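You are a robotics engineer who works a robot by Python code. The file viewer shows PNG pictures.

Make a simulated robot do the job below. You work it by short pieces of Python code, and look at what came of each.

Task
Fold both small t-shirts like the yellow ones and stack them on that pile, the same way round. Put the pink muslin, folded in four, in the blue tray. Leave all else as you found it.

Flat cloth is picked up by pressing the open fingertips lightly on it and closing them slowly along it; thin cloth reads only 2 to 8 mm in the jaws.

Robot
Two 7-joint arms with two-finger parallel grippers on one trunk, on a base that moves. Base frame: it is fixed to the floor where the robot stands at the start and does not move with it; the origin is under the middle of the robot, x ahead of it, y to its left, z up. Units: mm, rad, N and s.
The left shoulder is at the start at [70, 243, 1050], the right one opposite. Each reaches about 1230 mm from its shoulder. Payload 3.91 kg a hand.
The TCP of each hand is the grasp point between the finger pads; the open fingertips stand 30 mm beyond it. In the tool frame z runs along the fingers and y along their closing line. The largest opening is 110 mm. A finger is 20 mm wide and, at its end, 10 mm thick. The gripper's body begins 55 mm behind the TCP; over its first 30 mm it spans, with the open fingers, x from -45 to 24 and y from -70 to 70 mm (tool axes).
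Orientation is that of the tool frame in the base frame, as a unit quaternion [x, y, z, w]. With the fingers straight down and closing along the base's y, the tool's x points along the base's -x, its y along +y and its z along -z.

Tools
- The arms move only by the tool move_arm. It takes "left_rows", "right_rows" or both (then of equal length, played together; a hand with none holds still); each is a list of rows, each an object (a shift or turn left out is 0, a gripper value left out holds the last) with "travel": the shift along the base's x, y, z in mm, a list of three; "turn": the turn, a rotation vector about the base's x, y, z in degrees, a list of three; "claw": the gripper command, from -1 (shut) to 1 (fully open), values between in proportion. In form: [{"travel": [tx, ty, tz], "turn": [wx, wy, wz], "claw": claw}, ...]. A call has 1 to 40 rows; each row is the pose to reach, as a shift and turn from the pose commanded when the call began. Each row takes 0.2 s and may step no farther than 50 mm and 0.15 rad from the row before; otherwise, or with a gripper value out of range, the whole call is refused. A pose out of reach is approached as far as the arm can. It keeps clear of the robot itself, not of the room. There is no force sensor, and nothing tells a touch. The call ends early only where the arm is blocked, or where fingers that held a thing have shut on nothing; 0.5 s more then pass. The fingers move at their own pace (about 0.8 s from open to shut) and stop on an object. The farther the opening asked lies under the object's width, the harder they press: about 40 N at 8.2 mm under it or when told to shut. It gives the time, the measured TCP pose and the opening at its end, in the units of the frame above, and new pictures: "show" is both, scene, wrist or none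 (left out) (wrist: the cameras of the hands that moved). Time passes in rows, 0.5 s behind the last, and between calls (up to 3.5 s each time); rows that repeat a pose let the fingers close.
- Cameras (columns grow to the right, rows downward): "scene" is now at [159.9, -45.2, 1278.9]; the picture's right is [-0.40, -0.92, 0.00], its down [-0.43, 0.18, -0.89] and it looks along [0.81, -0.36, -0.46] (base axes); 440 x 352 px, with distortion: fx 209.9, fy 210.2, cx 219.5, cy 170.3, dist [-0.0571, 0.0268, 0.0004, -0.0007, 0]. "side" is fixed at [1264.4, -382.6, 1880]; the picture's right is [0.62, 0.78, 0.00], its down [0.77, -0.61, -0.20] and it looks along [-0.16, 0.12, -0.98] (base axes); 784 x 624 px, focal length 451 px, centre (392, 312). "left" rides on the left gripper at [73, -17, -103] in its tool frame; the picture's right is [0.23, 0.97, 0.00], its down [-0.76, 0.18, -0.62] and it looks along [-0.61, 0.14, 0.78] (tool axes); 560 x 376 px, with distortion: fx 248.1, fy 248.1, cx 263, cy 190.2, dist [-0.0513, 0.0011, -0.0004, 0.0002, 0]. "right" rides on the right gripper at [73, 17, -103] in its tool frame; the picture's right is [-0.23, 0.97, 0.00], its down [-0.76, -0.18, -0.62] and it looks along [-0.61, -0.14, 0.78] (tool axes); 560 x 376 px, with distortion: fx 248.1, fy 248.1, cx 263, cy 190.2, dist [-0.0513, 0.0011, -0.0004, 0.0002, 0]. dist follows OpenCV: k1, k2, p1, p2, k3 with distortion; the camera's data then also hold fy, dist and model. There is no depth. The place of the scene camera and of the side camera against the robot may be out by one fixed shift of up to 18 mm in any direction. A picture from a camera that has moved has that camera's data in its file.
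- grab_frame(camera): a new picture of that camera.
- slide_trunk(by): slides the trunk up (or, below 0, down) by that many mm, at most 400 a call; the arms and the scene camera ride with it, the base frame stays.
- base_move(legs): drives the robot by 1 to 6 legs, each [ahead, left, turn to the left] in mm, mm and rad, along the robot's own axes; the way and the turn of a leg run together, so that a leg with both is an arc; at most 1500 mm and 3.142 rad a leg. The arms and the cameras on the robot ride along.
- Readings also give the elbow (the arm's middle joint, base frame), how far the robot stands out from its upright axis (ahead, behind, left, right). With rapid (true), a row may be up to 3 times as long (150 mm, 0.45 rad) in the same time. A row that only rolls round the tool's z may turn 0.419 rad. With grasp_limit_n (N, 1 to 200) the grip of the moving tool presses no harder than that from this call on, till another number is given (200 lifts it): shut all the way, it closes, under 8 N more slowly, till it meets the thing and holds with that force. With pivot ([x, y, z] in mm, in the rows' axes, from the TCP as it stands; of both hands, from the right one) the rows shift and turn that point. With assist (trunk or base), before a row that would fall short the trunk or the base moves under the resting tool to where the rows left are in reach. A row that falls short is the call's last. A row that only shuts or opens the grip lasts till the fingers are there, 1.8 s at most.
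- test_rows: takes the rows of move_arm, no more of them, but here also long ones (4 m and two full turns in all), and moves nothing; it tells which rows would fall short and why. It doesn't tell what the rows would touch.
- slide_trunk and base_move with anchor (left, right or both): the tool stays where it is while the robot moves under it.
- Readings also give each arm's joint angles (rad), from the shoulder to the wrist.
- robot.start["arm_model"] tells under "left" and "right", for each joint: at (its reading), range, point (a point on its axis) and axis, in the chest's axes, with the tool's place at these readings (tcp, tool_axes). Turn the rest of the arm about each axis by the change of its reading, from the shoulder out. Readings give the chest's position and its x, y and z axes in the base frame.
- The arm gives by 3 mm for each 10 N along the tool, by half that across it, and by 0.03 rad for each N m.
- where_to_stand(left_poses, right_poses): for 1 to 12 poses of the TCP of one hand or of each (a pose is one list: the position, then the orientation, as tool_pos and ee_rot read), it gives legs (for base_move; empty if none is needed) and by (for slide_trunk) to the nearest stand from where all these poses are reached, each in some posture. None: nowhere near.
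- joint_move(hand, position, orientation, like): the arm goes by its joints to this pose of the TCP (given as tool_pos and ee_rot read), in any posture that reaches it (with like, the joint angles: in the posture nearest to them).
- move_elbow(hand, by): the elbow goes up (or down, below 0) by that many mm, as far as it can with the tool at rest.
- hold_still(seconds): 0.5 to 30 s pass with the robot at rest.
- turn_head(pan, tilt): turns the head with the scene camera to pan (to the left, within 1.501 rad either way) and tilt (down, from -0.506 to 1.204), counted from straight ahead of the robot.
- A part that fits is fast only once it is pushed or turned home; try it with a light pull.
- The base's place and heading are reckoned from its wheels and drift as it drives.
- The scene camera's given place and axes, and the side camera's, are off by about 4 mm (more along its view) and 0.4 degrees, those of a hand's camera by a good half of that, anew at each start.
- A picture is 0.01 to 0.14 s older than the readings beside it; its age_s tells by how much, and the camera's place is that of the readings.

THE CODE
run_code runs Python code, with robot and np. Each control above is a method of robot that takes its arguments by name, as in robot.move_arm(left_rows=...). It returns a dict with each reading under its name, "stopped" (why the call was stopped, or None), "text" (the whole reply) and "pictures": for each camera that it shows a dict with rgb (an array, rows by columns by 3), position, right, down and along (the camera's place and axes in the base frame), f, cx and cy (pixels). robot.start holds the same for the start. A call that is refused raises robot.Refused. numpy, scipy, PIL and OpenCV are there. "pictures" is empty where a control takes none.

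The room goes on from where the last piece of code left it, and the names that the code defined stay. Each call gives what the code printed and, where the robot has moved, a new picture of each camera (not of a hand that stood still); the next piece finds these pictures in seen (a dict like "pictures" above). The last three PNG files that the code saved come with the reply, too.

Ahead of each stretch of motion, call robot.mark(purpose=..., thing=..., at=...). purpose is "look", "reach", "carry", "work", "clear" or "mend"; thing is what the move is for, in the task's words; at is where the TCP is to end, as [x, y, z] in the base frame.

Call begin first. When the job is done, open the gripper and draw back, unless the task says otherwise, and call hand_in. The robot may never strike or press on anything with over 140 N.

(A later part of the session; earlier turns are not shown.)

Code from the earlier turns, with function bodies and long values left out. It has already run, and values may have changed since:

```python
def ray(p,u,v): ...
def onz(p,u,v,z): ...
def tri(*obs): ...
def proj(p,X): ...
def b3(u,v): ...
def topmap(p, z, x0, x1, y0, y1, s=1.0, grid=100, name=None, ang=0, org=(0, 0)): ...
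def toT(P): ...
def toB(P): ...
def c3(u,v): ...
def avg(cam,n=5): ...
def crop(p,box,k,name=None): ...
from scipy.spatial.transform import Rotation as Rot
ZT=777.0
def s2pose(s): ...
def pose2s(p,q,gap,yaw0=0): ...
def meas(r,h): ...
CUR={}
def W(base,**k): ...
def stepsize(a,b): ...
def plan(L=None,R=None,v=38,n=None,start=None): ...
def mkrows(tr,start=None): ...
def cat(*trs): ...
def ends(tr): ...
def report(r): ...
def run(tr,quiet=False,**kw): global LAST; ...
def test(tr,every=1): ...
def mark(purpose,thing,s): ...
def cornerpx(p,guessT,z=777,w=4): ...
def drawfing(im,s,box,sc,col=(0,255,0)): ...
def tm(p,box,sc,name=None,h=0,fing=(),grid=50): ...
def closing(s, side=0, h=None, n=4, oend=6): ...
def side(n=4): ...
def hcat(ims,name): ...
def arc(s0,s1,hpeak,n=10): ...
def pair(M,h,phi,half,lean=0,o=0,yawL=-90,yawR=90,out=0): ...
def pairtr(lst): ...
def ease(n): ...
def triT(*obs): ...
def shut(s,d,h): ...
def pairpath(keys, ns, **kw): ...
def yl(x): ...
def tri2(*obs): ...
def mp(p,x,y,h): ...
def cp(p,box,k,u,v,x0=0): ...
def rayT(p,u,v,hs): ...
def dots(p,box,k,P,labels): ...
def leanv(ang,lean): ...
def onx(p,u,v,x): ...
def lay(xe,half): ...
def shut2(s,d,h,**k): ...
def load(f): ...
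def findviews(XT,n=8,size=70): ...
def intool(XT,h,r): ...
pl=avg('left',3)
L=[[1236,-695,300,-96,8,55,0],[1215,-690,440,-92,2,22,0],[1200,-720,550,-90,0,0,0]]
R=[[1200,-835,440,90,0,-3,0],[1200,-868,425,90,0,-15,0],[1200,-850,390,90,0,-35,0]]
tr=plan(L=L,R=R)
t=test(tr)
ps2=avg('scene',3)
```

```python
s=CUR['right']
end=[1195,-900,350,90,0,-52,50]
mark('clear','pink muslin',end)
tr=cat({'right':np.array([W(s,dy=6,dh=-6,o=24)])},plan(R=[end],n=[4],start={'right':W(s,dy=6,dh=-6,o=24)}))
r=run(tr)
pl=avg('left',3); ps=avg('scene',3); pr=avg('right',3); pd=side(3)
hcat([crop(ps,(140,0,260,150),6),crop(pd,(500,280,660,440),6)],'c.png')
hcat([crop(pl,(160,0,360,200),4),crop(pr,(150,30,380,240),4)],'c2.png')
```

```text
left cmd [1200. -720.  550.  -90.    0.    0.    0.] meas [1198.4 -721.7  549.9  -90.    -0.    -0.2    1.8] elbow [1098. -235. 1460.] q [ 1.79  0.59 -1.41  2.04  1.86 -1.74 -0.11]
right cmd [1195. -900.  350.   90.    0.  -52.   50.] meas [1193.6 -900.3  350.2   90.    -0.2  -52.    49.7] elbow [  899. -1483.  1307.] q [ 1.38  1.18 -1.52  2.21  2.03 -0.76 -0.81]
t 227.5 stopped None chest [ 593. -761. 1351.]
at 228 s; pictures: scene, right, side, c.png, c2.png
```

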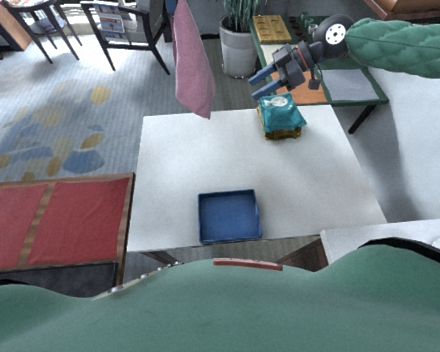

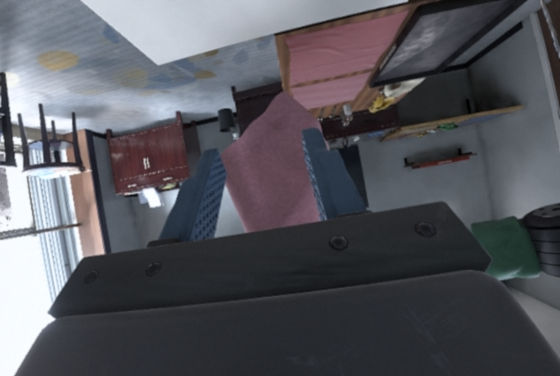

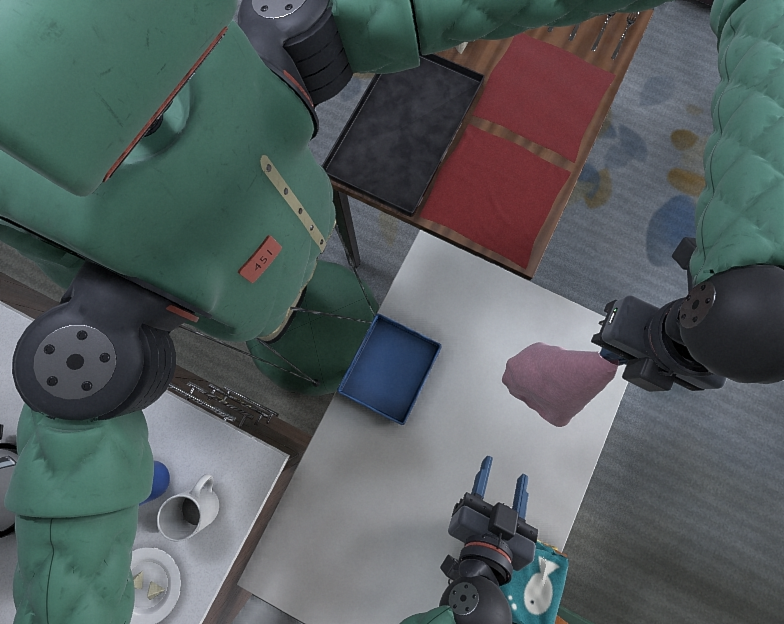

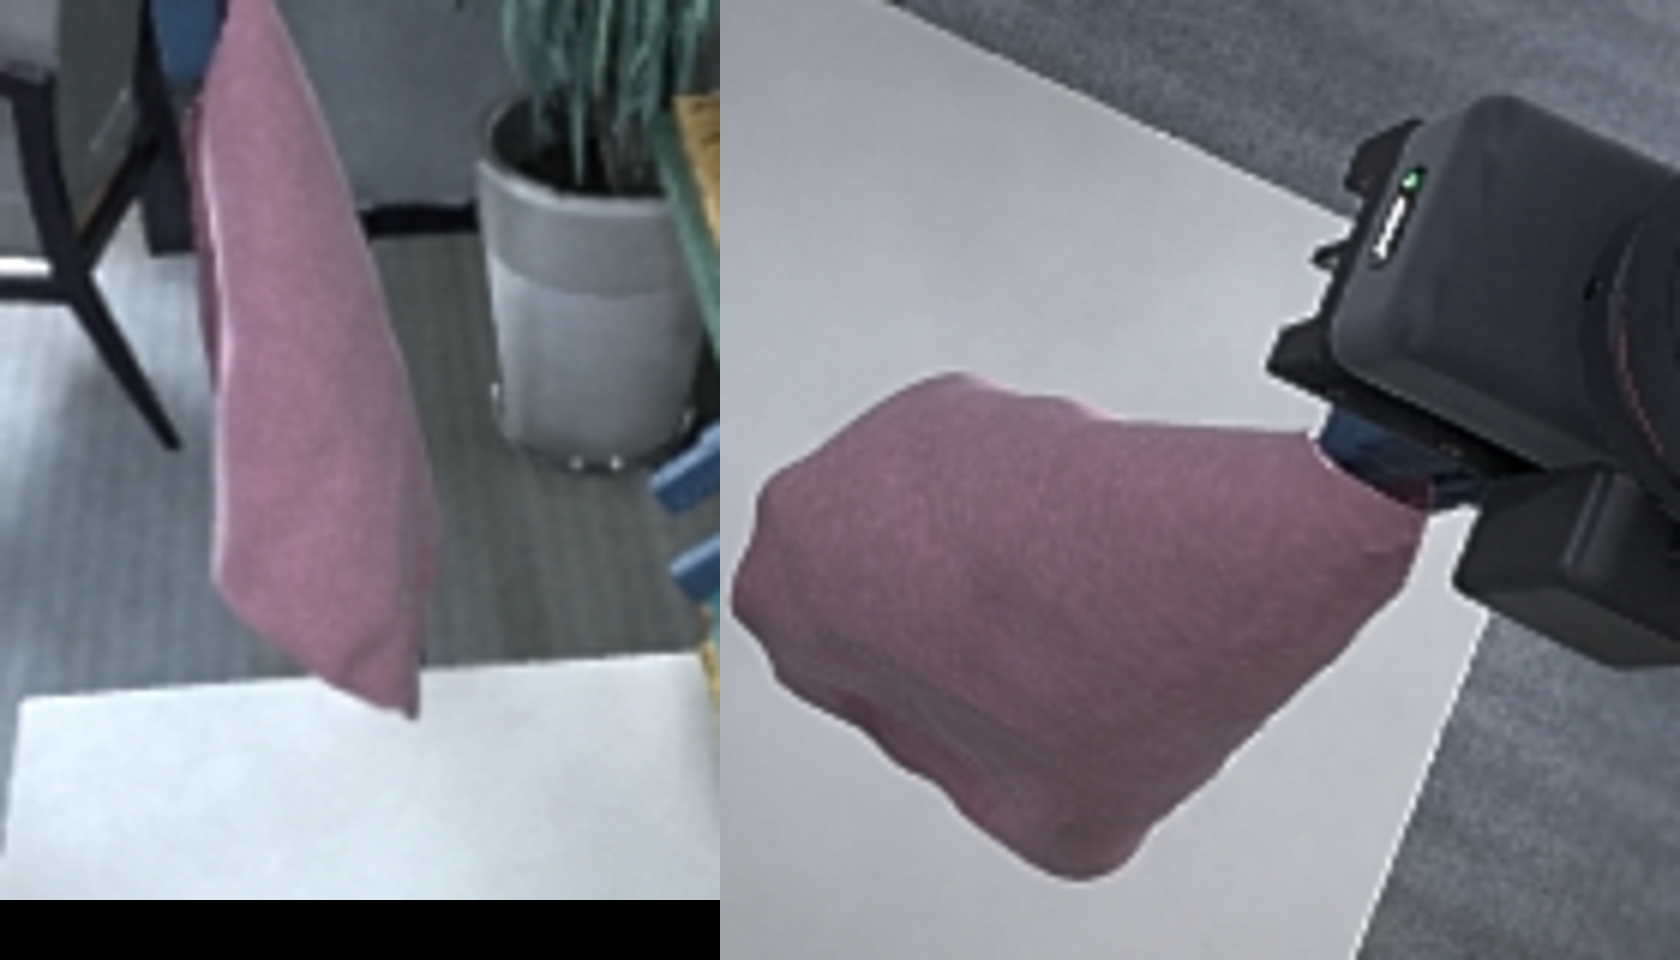

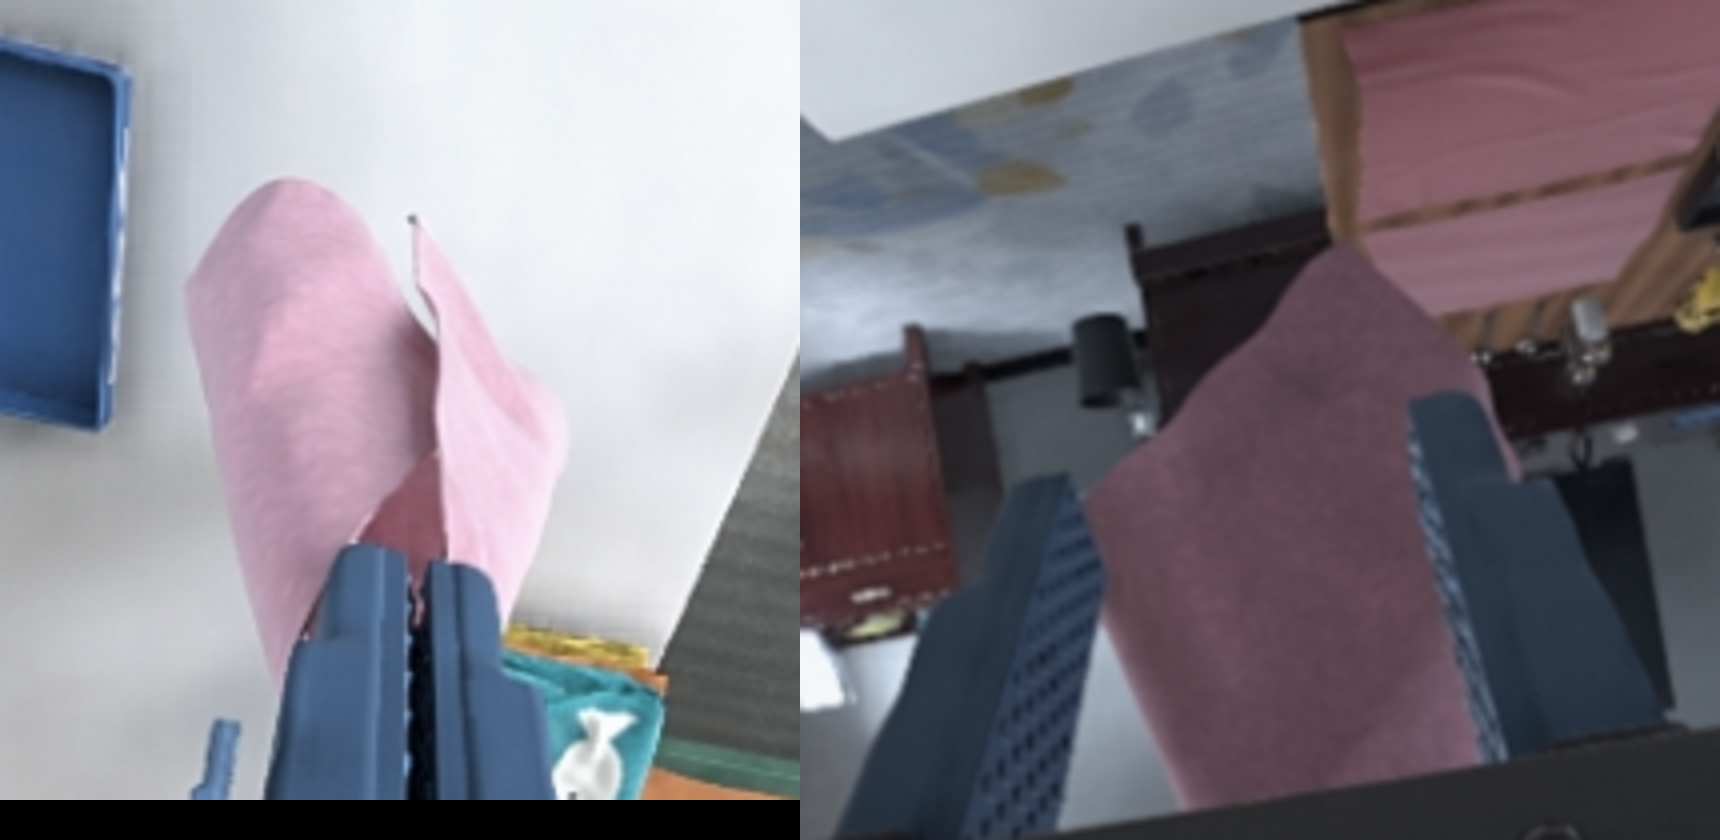

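```python
A_l=cp(pl,(160,0,360,200),4,412,218)
O,d=ray(*A_l)
G=np.array([1198.4,-725,555])
for h in (340,320,310,300,290,280):
    t=(ZT+h-O[2])/d[2]; X=toT(O+t*d); X[2]-=ZT
    print(h,X.round(1),np.linalg.norm(X-G).round(),[np.round(mp(p,*X)[1:],1) for p in (ps,pd,pr)])
# K1 (bottom)
print('K1',tri2(cp(ps,(140,0,260,150),6,412,718),cp(pr,(150,30,380,240),4,1342,243,800),cp(pd,(500,280,660,440),6,733,595,720)))
print('lobeB',tri2(cp(ps,(140,0,260,150),6,215,578),cp(pl,(160,0,360,200),4,290,180),cp(pd,(500,280,660,440),6,955,375,720)))
print('lobeFar',tri2(cp(pr,(150,30,380,240),4,1085,498,800),cp(pl,(160,0,360,200),4,568,430),cp(pd,(500,280,660,440),6,1085,880,720)))
```

```text
340 [1194.6 -703.8  340. ] 216.0 [array([184.2,  96.7]), array([549.6, 357.9]), array([280.7, 162.9])]
320 [1195.3 -707.   320. ] 236.0 [array([186.3, 101.9]), array([545.3, 360.8]), array([277.4, 148.6])]
310 [1195.7 -708.6  310. ] 246.0 [array([187.3, 104.4]), array([543.3, 362.3]), array([275.8, 141.4])]
300 [1196.1 -710.1  300. ] 255.0 [array([188.2, 106.8]), array([541.3, 363.7]), array([274.1, 134.1])]
290 [1196.5 -711.7  290. ] 265.0 [array([189.2, 109.2]), array([539.3, 365. ]), array([272.4, 126.8])]
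280 [1196.8 -713.3  280. ] 275.0 [array([190.1, 111.5]), array([537.4, 366.4]), array([270.7, 119.4])]
K1 (array([1163.3, -764.2,  267.6]), [7.0, 8.5, 13.4])
lobeB (array([1158.6, -693.2,  375.9]), [6.5, 3.1, 3.5])
lobeFar (array([1262.2, -779.3,  318.8]), [8.7, 16.7, 17.9])
at 228 s; pictures: none, as the robot has not moved
```

```python
lx,ly=leanv(70,45)
end=[1200,-720,560,50,lx,ly,0]
tr=plan(L=[end])
t=test(tr); print(len(tr['left']))
if 'every row' in t['text']:
    mark('work','pink muslin',end); r=run(tr)
    pl=avg('left',3); ps=avg('scene',3); pr=avg('right',3); pd=side(3)
    hcat([crop(ps,(140,0,260,150),6),crop(pd,(500,280,660,440),6)],'c.png')
    hcat([crop(pl,(160,0,360,240),4),crop(pr,(150,30,380,240),4)],'c2.png')
```

```text
21 rows: every row is in reach
21
left cmd [1200.  -720.   560.    50.    15.4   42.3    0. ] meas [1198.1 -720.   560.1   50.    15.6   42.3    1.8] elbow [1020. -128. 1422.] q [ 1.74  0.84 -1.48  2.03  2.32 -1.13  1.97]
right cmd [1195. -900.  350.   90.    0.  -52.   50.] meas [1193.7 -900.   350.2   90.    -0.2  -52.    49.7] elbow [  899. -1483.  1307.] q [ 1.38  1.19 -1.52  2.2   2.04 -0.76 -0.82]
t 236.6 stopped None chest [ 593. -760. 1351.]
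at 237 s; pictures: scene, left, side, c.png, c2.png
```

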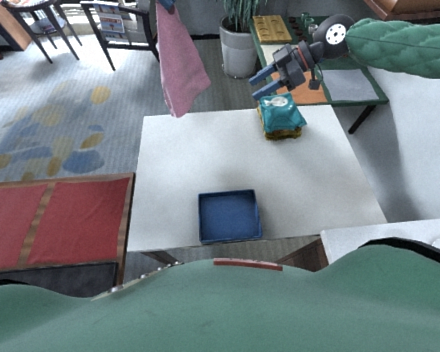

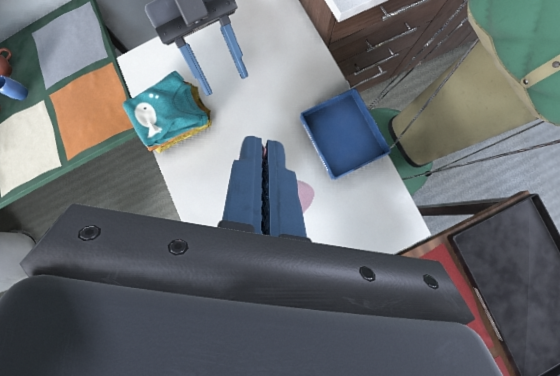

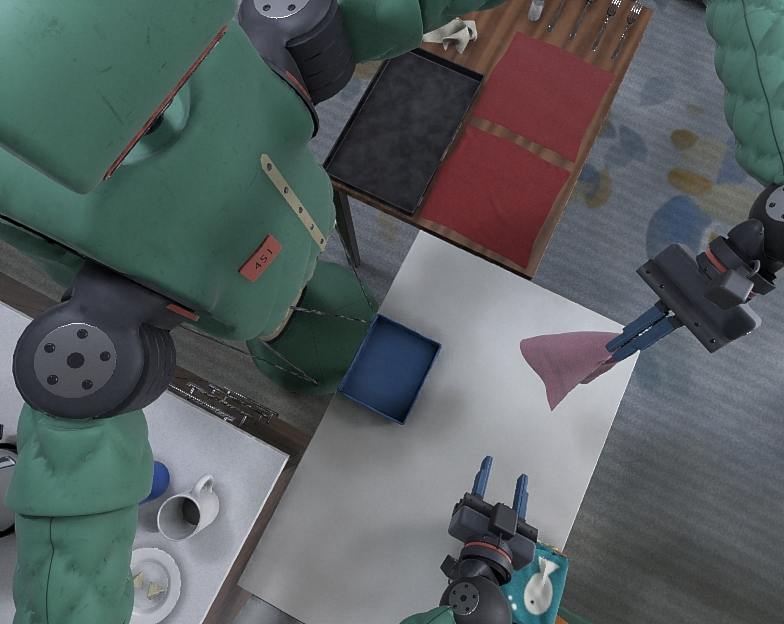

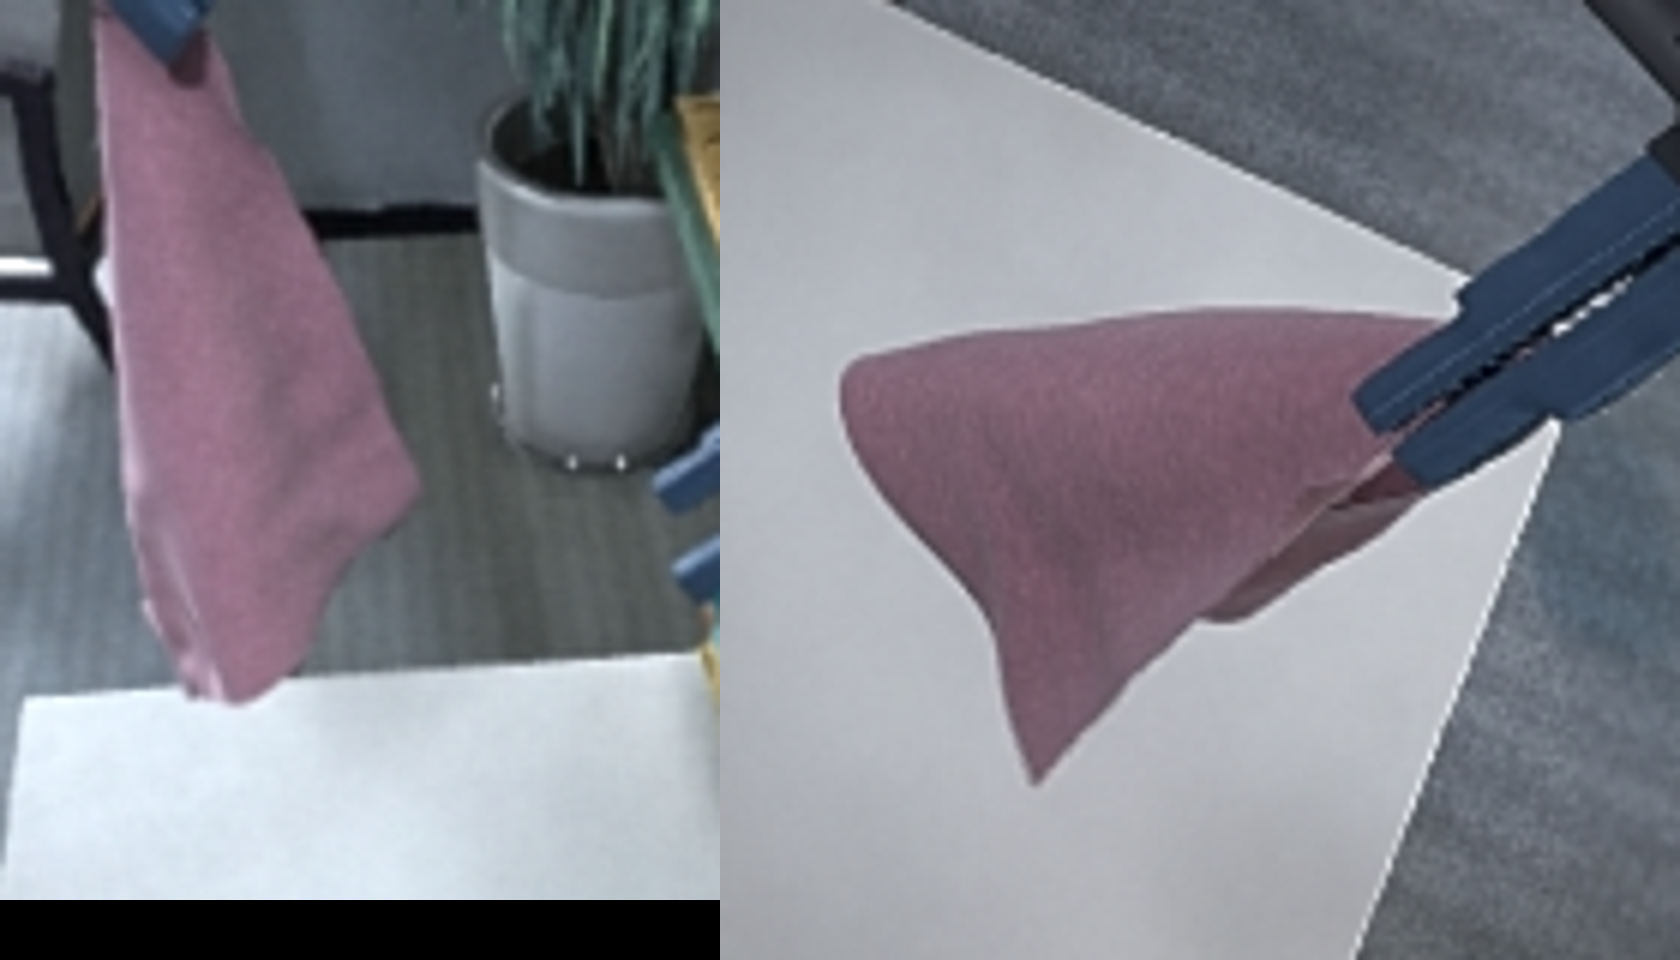

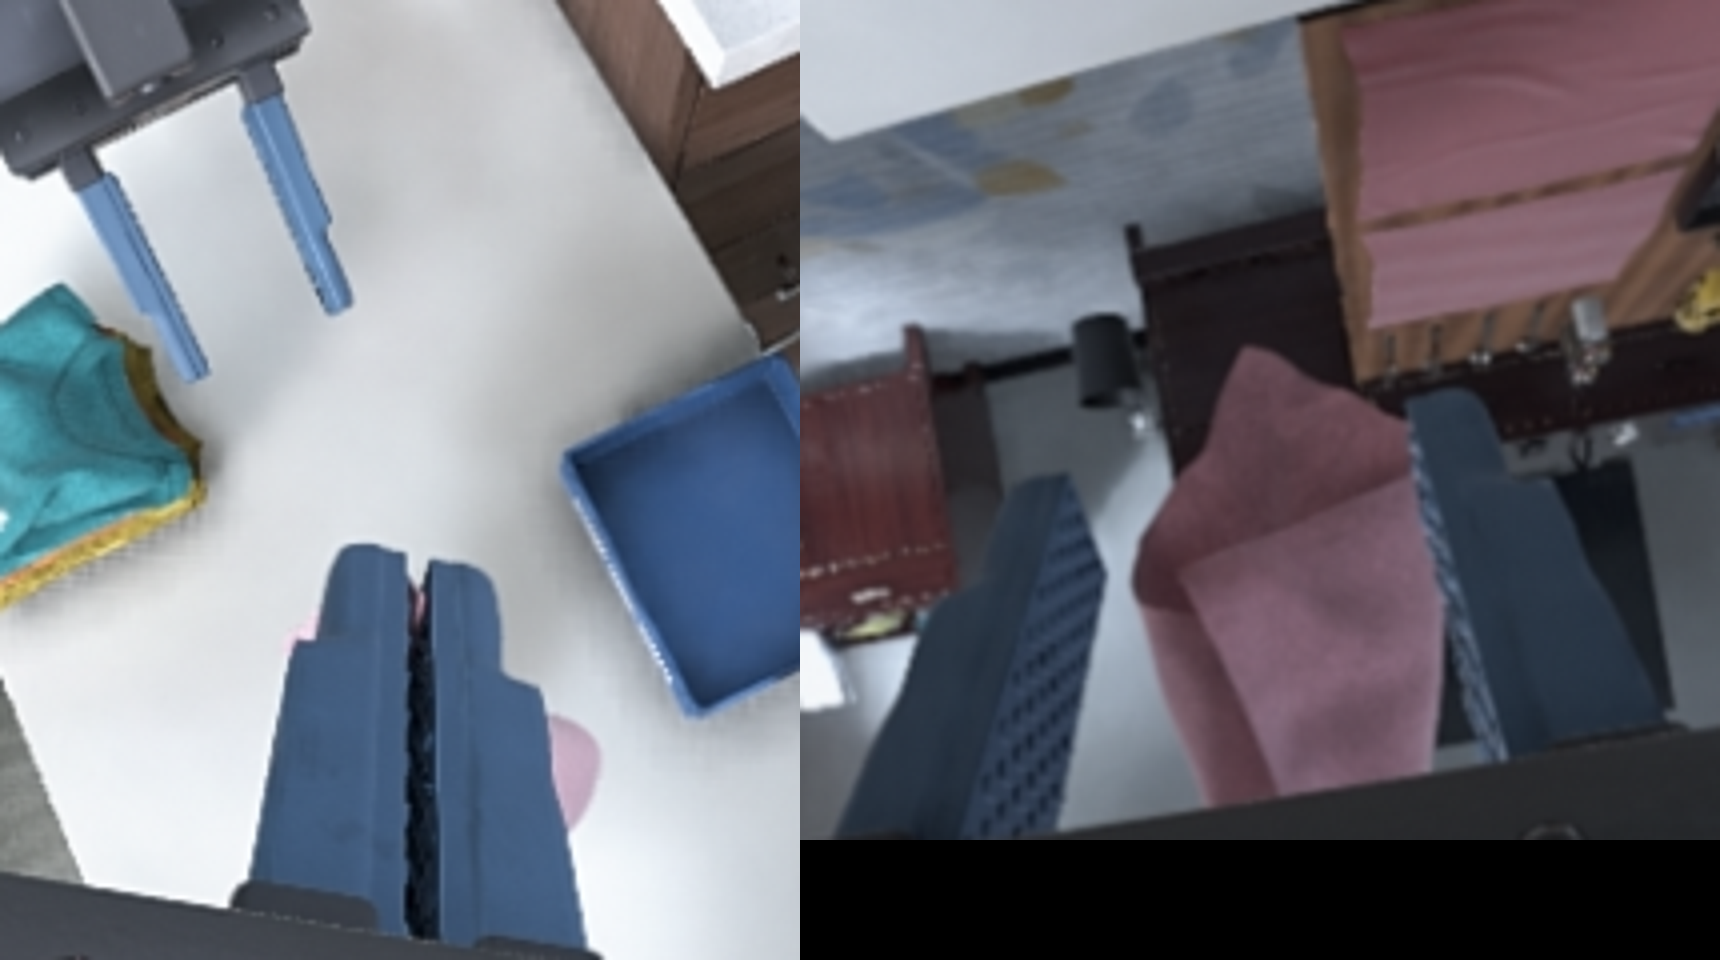

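```python
BS=(140,0,260,150); BD=(500,280,660,440); BR=(150,30,380,240)
oS=cp(ps,BS,6,422,490); oD=cp(pd,BD,6,1035,787,720); oR=cp(pr,BR,4,1180,568,800)
print(tri2(oS,oD,oR),tri2(oS,oR),tri2(oD,oR),tri2(oS,oD))
# point on lower edge ~ 50 mm in, and on the upper edge
print('lower',tri2(cp(ps,BS,6,330,580),cp(pd,BD,6,993,625,720),cp(pr,BR,4,1300,515,800)))
print('lobe',tri2(cp(ps,BS,6,235,705),cp(pd,BD,6,843,400,720)))
print('upper',tri2(cp(ps,BS,6,350,350),cp(pd,BD,6,1150,660,720),cp(pr,BR,4,1260,735,800)))
# calibration check with the right hand's own fingertips
for sg in (1,-1):
    R_=Rot.from_quat(r['right_ee_rot']); X=np.array(r['right_tool_pos'])+R_.apply([0,sg*30,30]); print(toT(X).round(1),[((proj(p,X)[0][0]-b[:2]+.5)*6).round() for p,b in ((ps,BS),)],proj(pd,X)[0][0].round(1))
crop(pd,(460,440,550,510),8,'c.png')
```

```text
(array([1231.4, -781.3,  352. ]), [5.9, 4.5, 2.5]) (array([1234.1, -777.8,  351.8]), [3.3, 3.3]) (array([1229.8, -784.4,  349.5]), [0.9, 0.9]) (array([1226.3, -781.7,  360.6]), [4.1, 4.1])
lower (array([1201.9, -738.6,  335.1]), [7.5, 8.7, 3.0])
lobe (array([1150.3, -690.7,  304.2]), [8.3, 8.3])
upper (array([1227.1, -749.6,  413.7]), [16.1, 4.7, 12.9])
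[1163.7 -900.  1127.2] [array([699., 589.])] [486.7 458.4]
[1223.7 -900.1 1127.3] [array([678., 502.])] [521.3 476.1]
at 237 s; pictures: c.png
```

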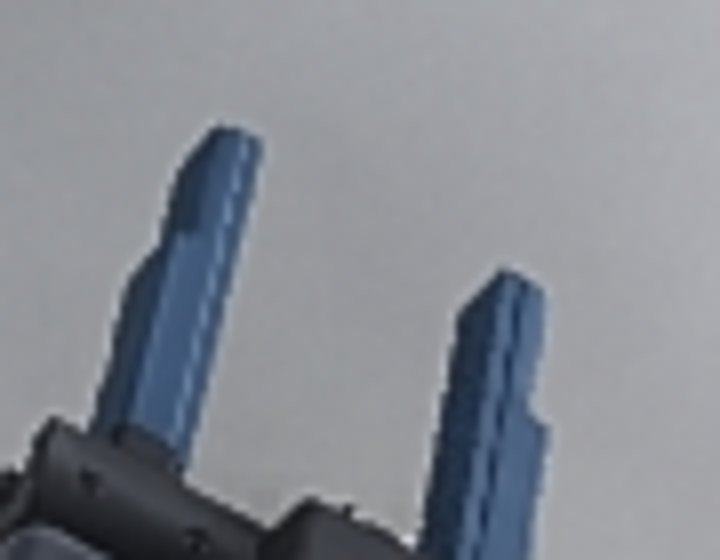

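```python
lx,ly=leanv(280,60)
g=[1225,-762,351,102,lx,ly,46]
tr=plan(R=[[1236,-822,372,100,lx,ly,50],g],v=30)
t=test(tr)
if 'every row' in t['text']:
    mark('reach','pink muslin',g); r=run(tr)
    pl=avg('left',3); ps=avg('scene',3); pr=avg('right',3); pd=side(3)
    hcat([crop(ps,BS,6),crop(pd,BD,6)],'c.png')
    hcat([crop(pl,(160,0,360,240),4),crop(pr,BR,4)],'c2.png')
```

```text
7 rows: every row is in reach
left cmd [1200.  -720.   560.    50.    15.4   42.3    0. ] meas [1197.9 -718.8  559.7   50.    15.5   42.5    1.8] elbow [1020. -128. 1422.] q [ 1.74  0.84 -1.48  2.03  2.32 -1.13  1.97]
right cmd [1225.  -762.   351.   102.    10.4  -59.1   46. ] meas [1224.8 -762.6  351.2  101.8   10.3  -59.2   46.8] elbow [ 1017. -1396.  1271.] q [ 1.34  0.91 -1.51  2.06  2.17 -0.72 -0.99]
t 242.2 stopped None chest [ 594. -759. 1351.]
at 242 s; pictures: scene, right, side, c.png, c2.png
```

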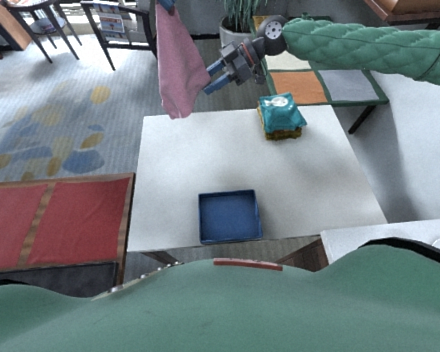

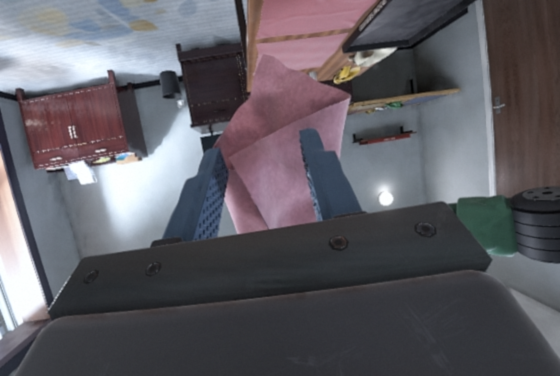

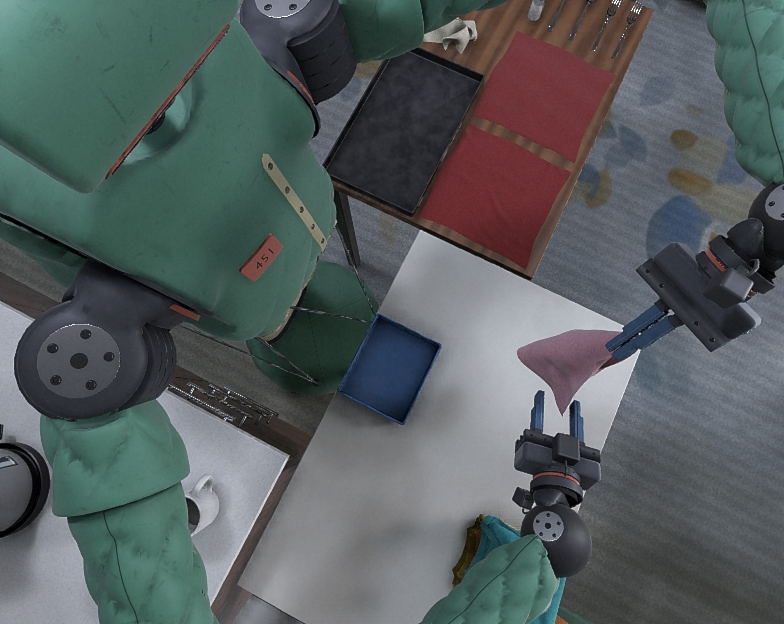

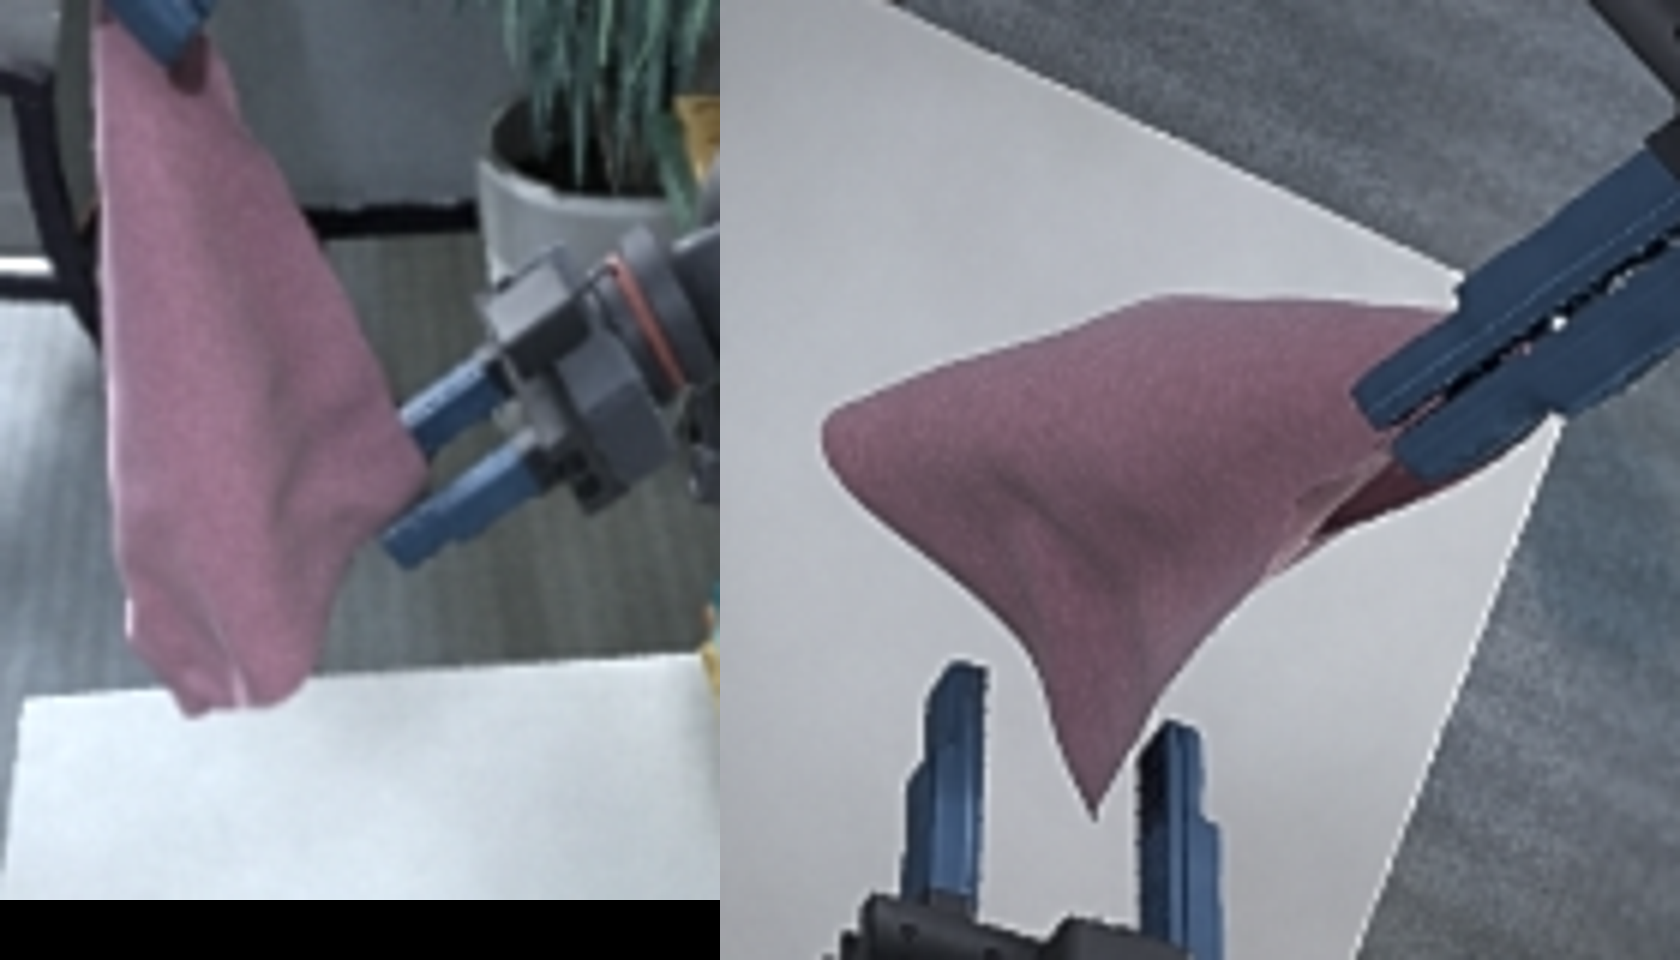

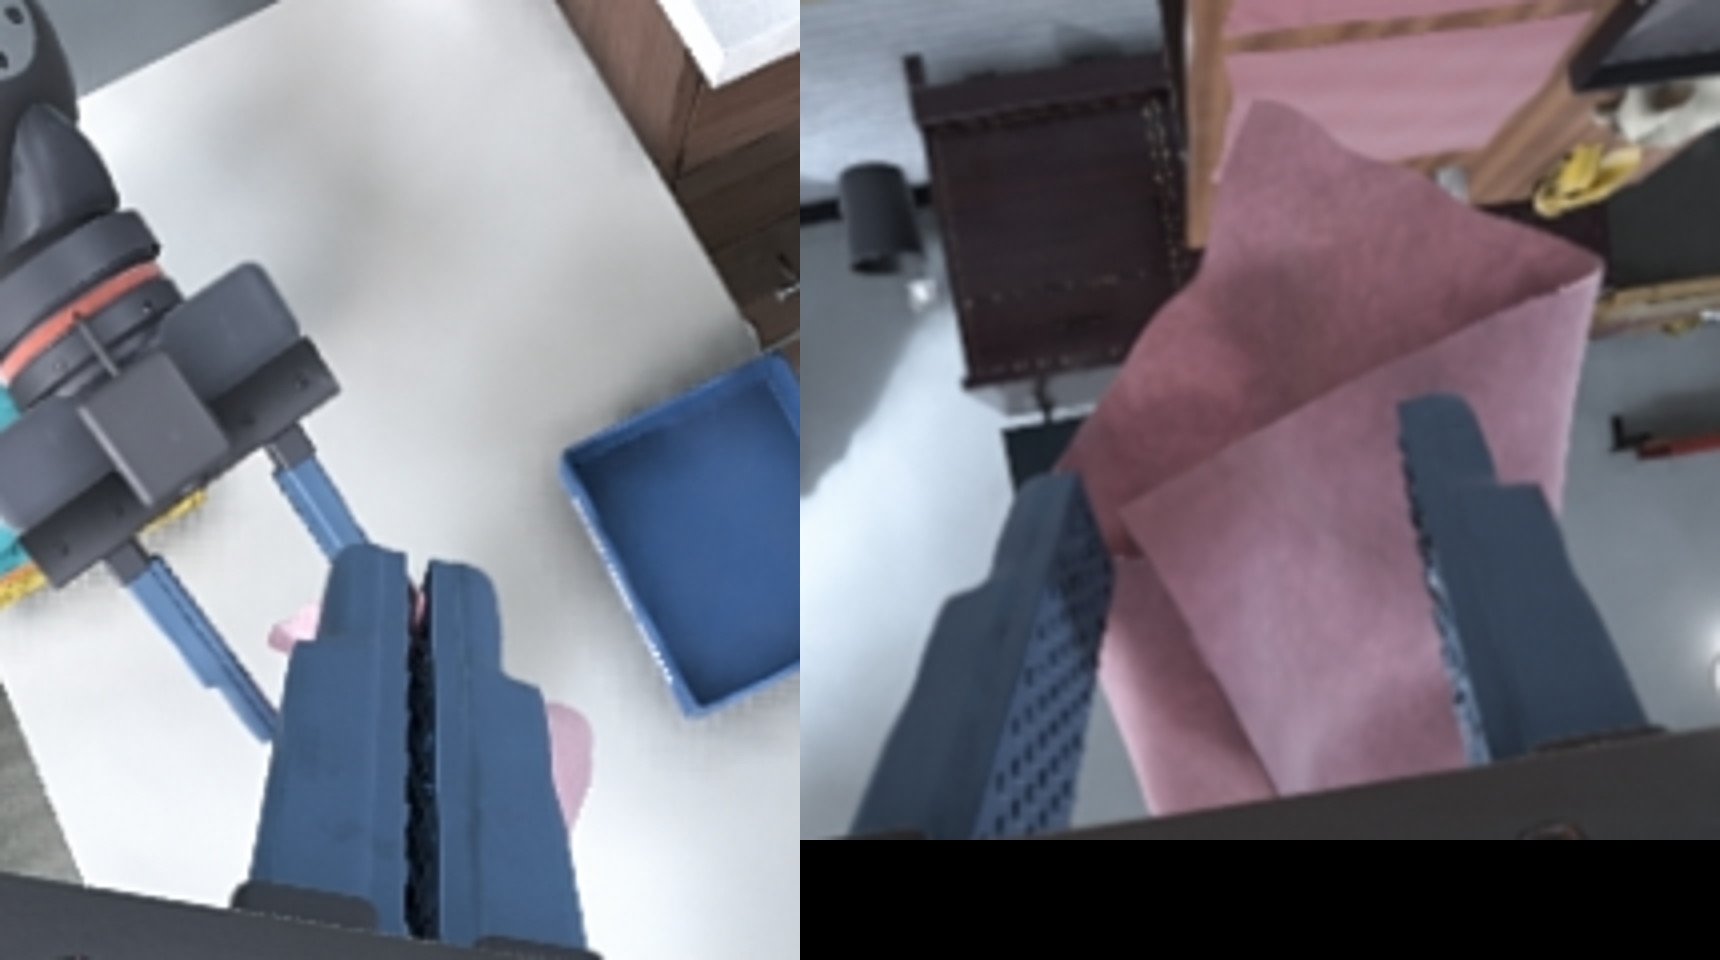

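```python
oD=cp(pd,BD,6,1094,820,720); oR=cp(pr,BR,4,1122,511,800); oL=cp(pl,(160,0,360,240),4,268,640)
for o_ in ((oD,oR),(oL,oR),(oD,oR,oL)):
    X,e=tri2(*o_); print(X,e,intool(X,'right',r))
```

```text
[1244.4 -785.6  352.1] [1.2, 1.2] [ 12.7 -15.    7. ]
[1243.5 -790.4  351.8] [0.5, 0.5] [ 15.2 -13.2   3.2]
[1244.1 -787.8  353. ] [2.4, 1.6, 2.1] [ 13.  -14.3   4.8]
at 242 s; pictures: none, as the robot has not moved
```

```python
s=CUR['right']
mark('reach','pink muslin',s)
r=run({'right':np.array([W(s,dx=2,dh=-1,dy=-1,o=24),W(s,dx=3,dh=-2,dy=-2,o=0),W(s,dx=3,dh=-2,dy=-2,o=0)])})
pl=avg('left',3); ps=avg('scene',3); pr=avg('right',3); pd=side(3)
hcat([crop(ps,BS,6),crop(pd,BD,6)],'c.png')
```

```text
left cmd [1200.  -720.   560.    50.    15.4   42.3    0. ] meas [1197.7 -719.   559.7   50.    15.5   42.5    1.8] elbow [1020. -128. 1422.] q [ 1.74  0.84 -1.48  2.03  2.32 -1.13  1.97]
right cmd [1228.  -764.   349.   102.    10.4  -59.1    0. ] meas [1228.3 -764.8  348.8  101.6   10.2  -59.2    1.8] elbow [ 1017. -1396.  1269.] q [ 1.33  0.91 -1.5   2.05  2.17 -0.73 -1.  ]
t 243.5 stopped None chest [ 594. -759. 1351.]
at 244 s; pictures: scene, right, side, c.png
```

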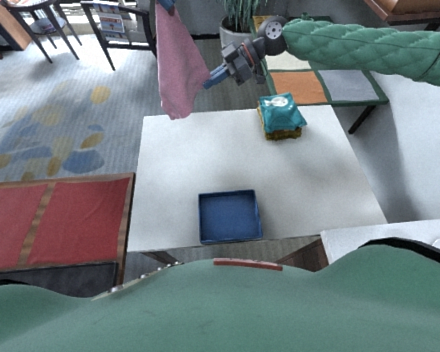

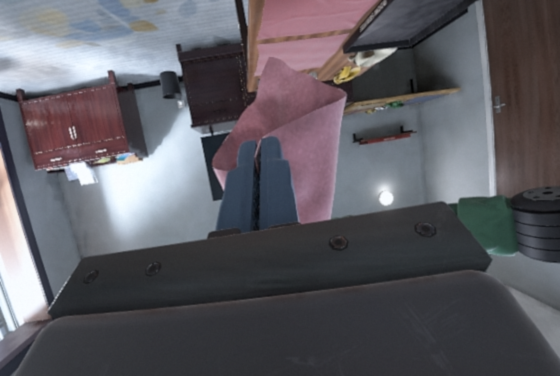

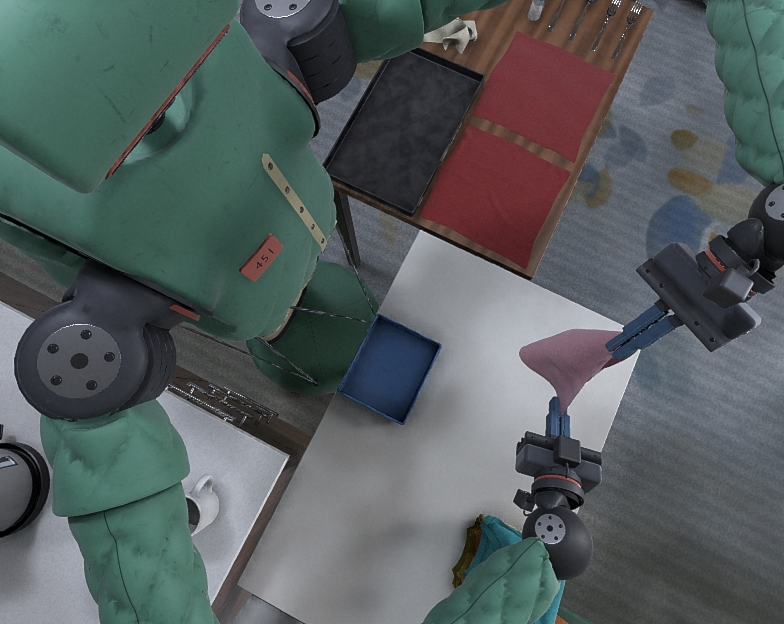

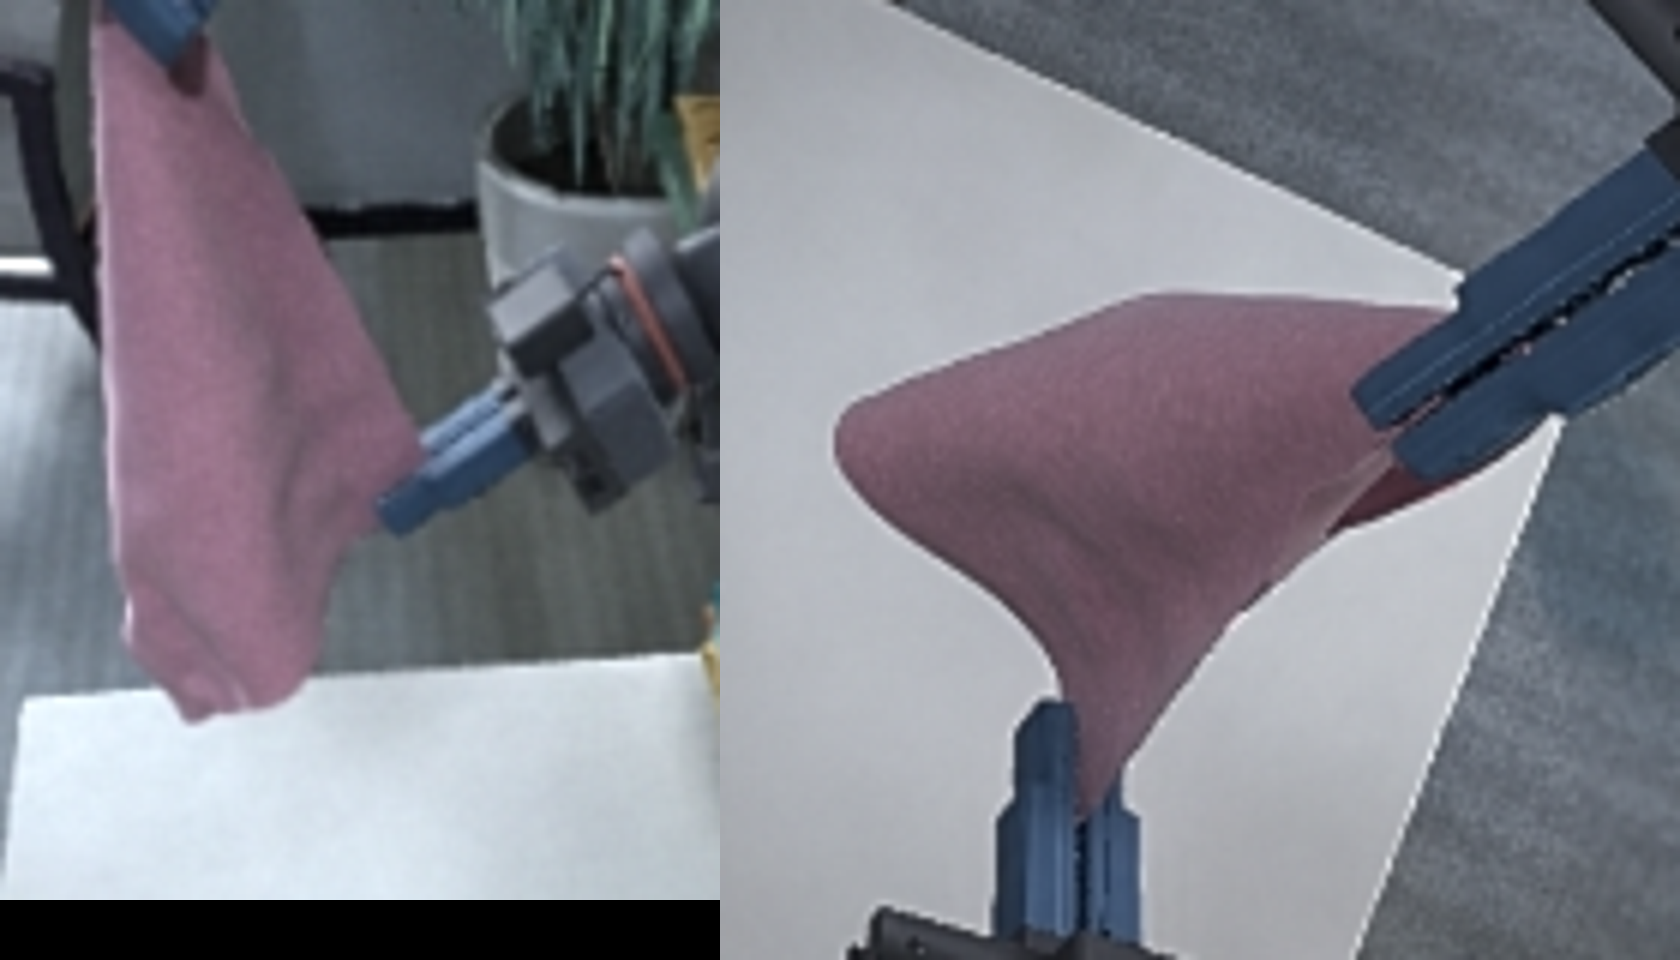

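```python
Le=[1260,-622,440,90,0,45,0]; Re=[1260,-838,440,90,0,-8,0]
tr=plan(L=[[1225,-655,515,68,8,44,0],Le],R=[[1243,-815,385,97,5,-36,0],Re])
print(np.linalg.norm(tr['left'][:,:3]-tr['right'][:,:3],axis=1).round())
t=test(tr)
if 'every row' in t['text']:
    mark('work','pink muslin',Re); r=run(tr)
    pl=avg('left',3); ps=avg('scene',3); pr=avg('right',3); pd=side(3)
    hcat([crop(ps,(130,10,270,150),6),crop(pd,(490,290,650,480),5)],'c.png')
```

```text
[210. 208. 207. 207. 206. 208. 211. 214. 216.]
9 rows: every row is in reach
left cmd [1260. -622.  440.   90.   -0.   45.    0.] meas [1257.1 -626.1  440.5   89.7    0.3   46.     1.8] elbow [ 949.  -66. 1388.] q [ 1.69  1.02 -1.67  2.06  2.13 -0.89  2.38]
right cmd [1260. -838.  440.   90.   -0.   -8.    0.] meas [1259.7 -834.2  439.9   90.    -0.4   -8.     1.8] elbow [ 1068. -1333.  1473.] q [ 1.87  0.75 -1.76  2.04  1.8  -1.35 -0.3 ]
t 247.4 stopped None chest [ 594. -757. 1354.]
at 248 s; pictures: scene, right, left, side, c.png
```

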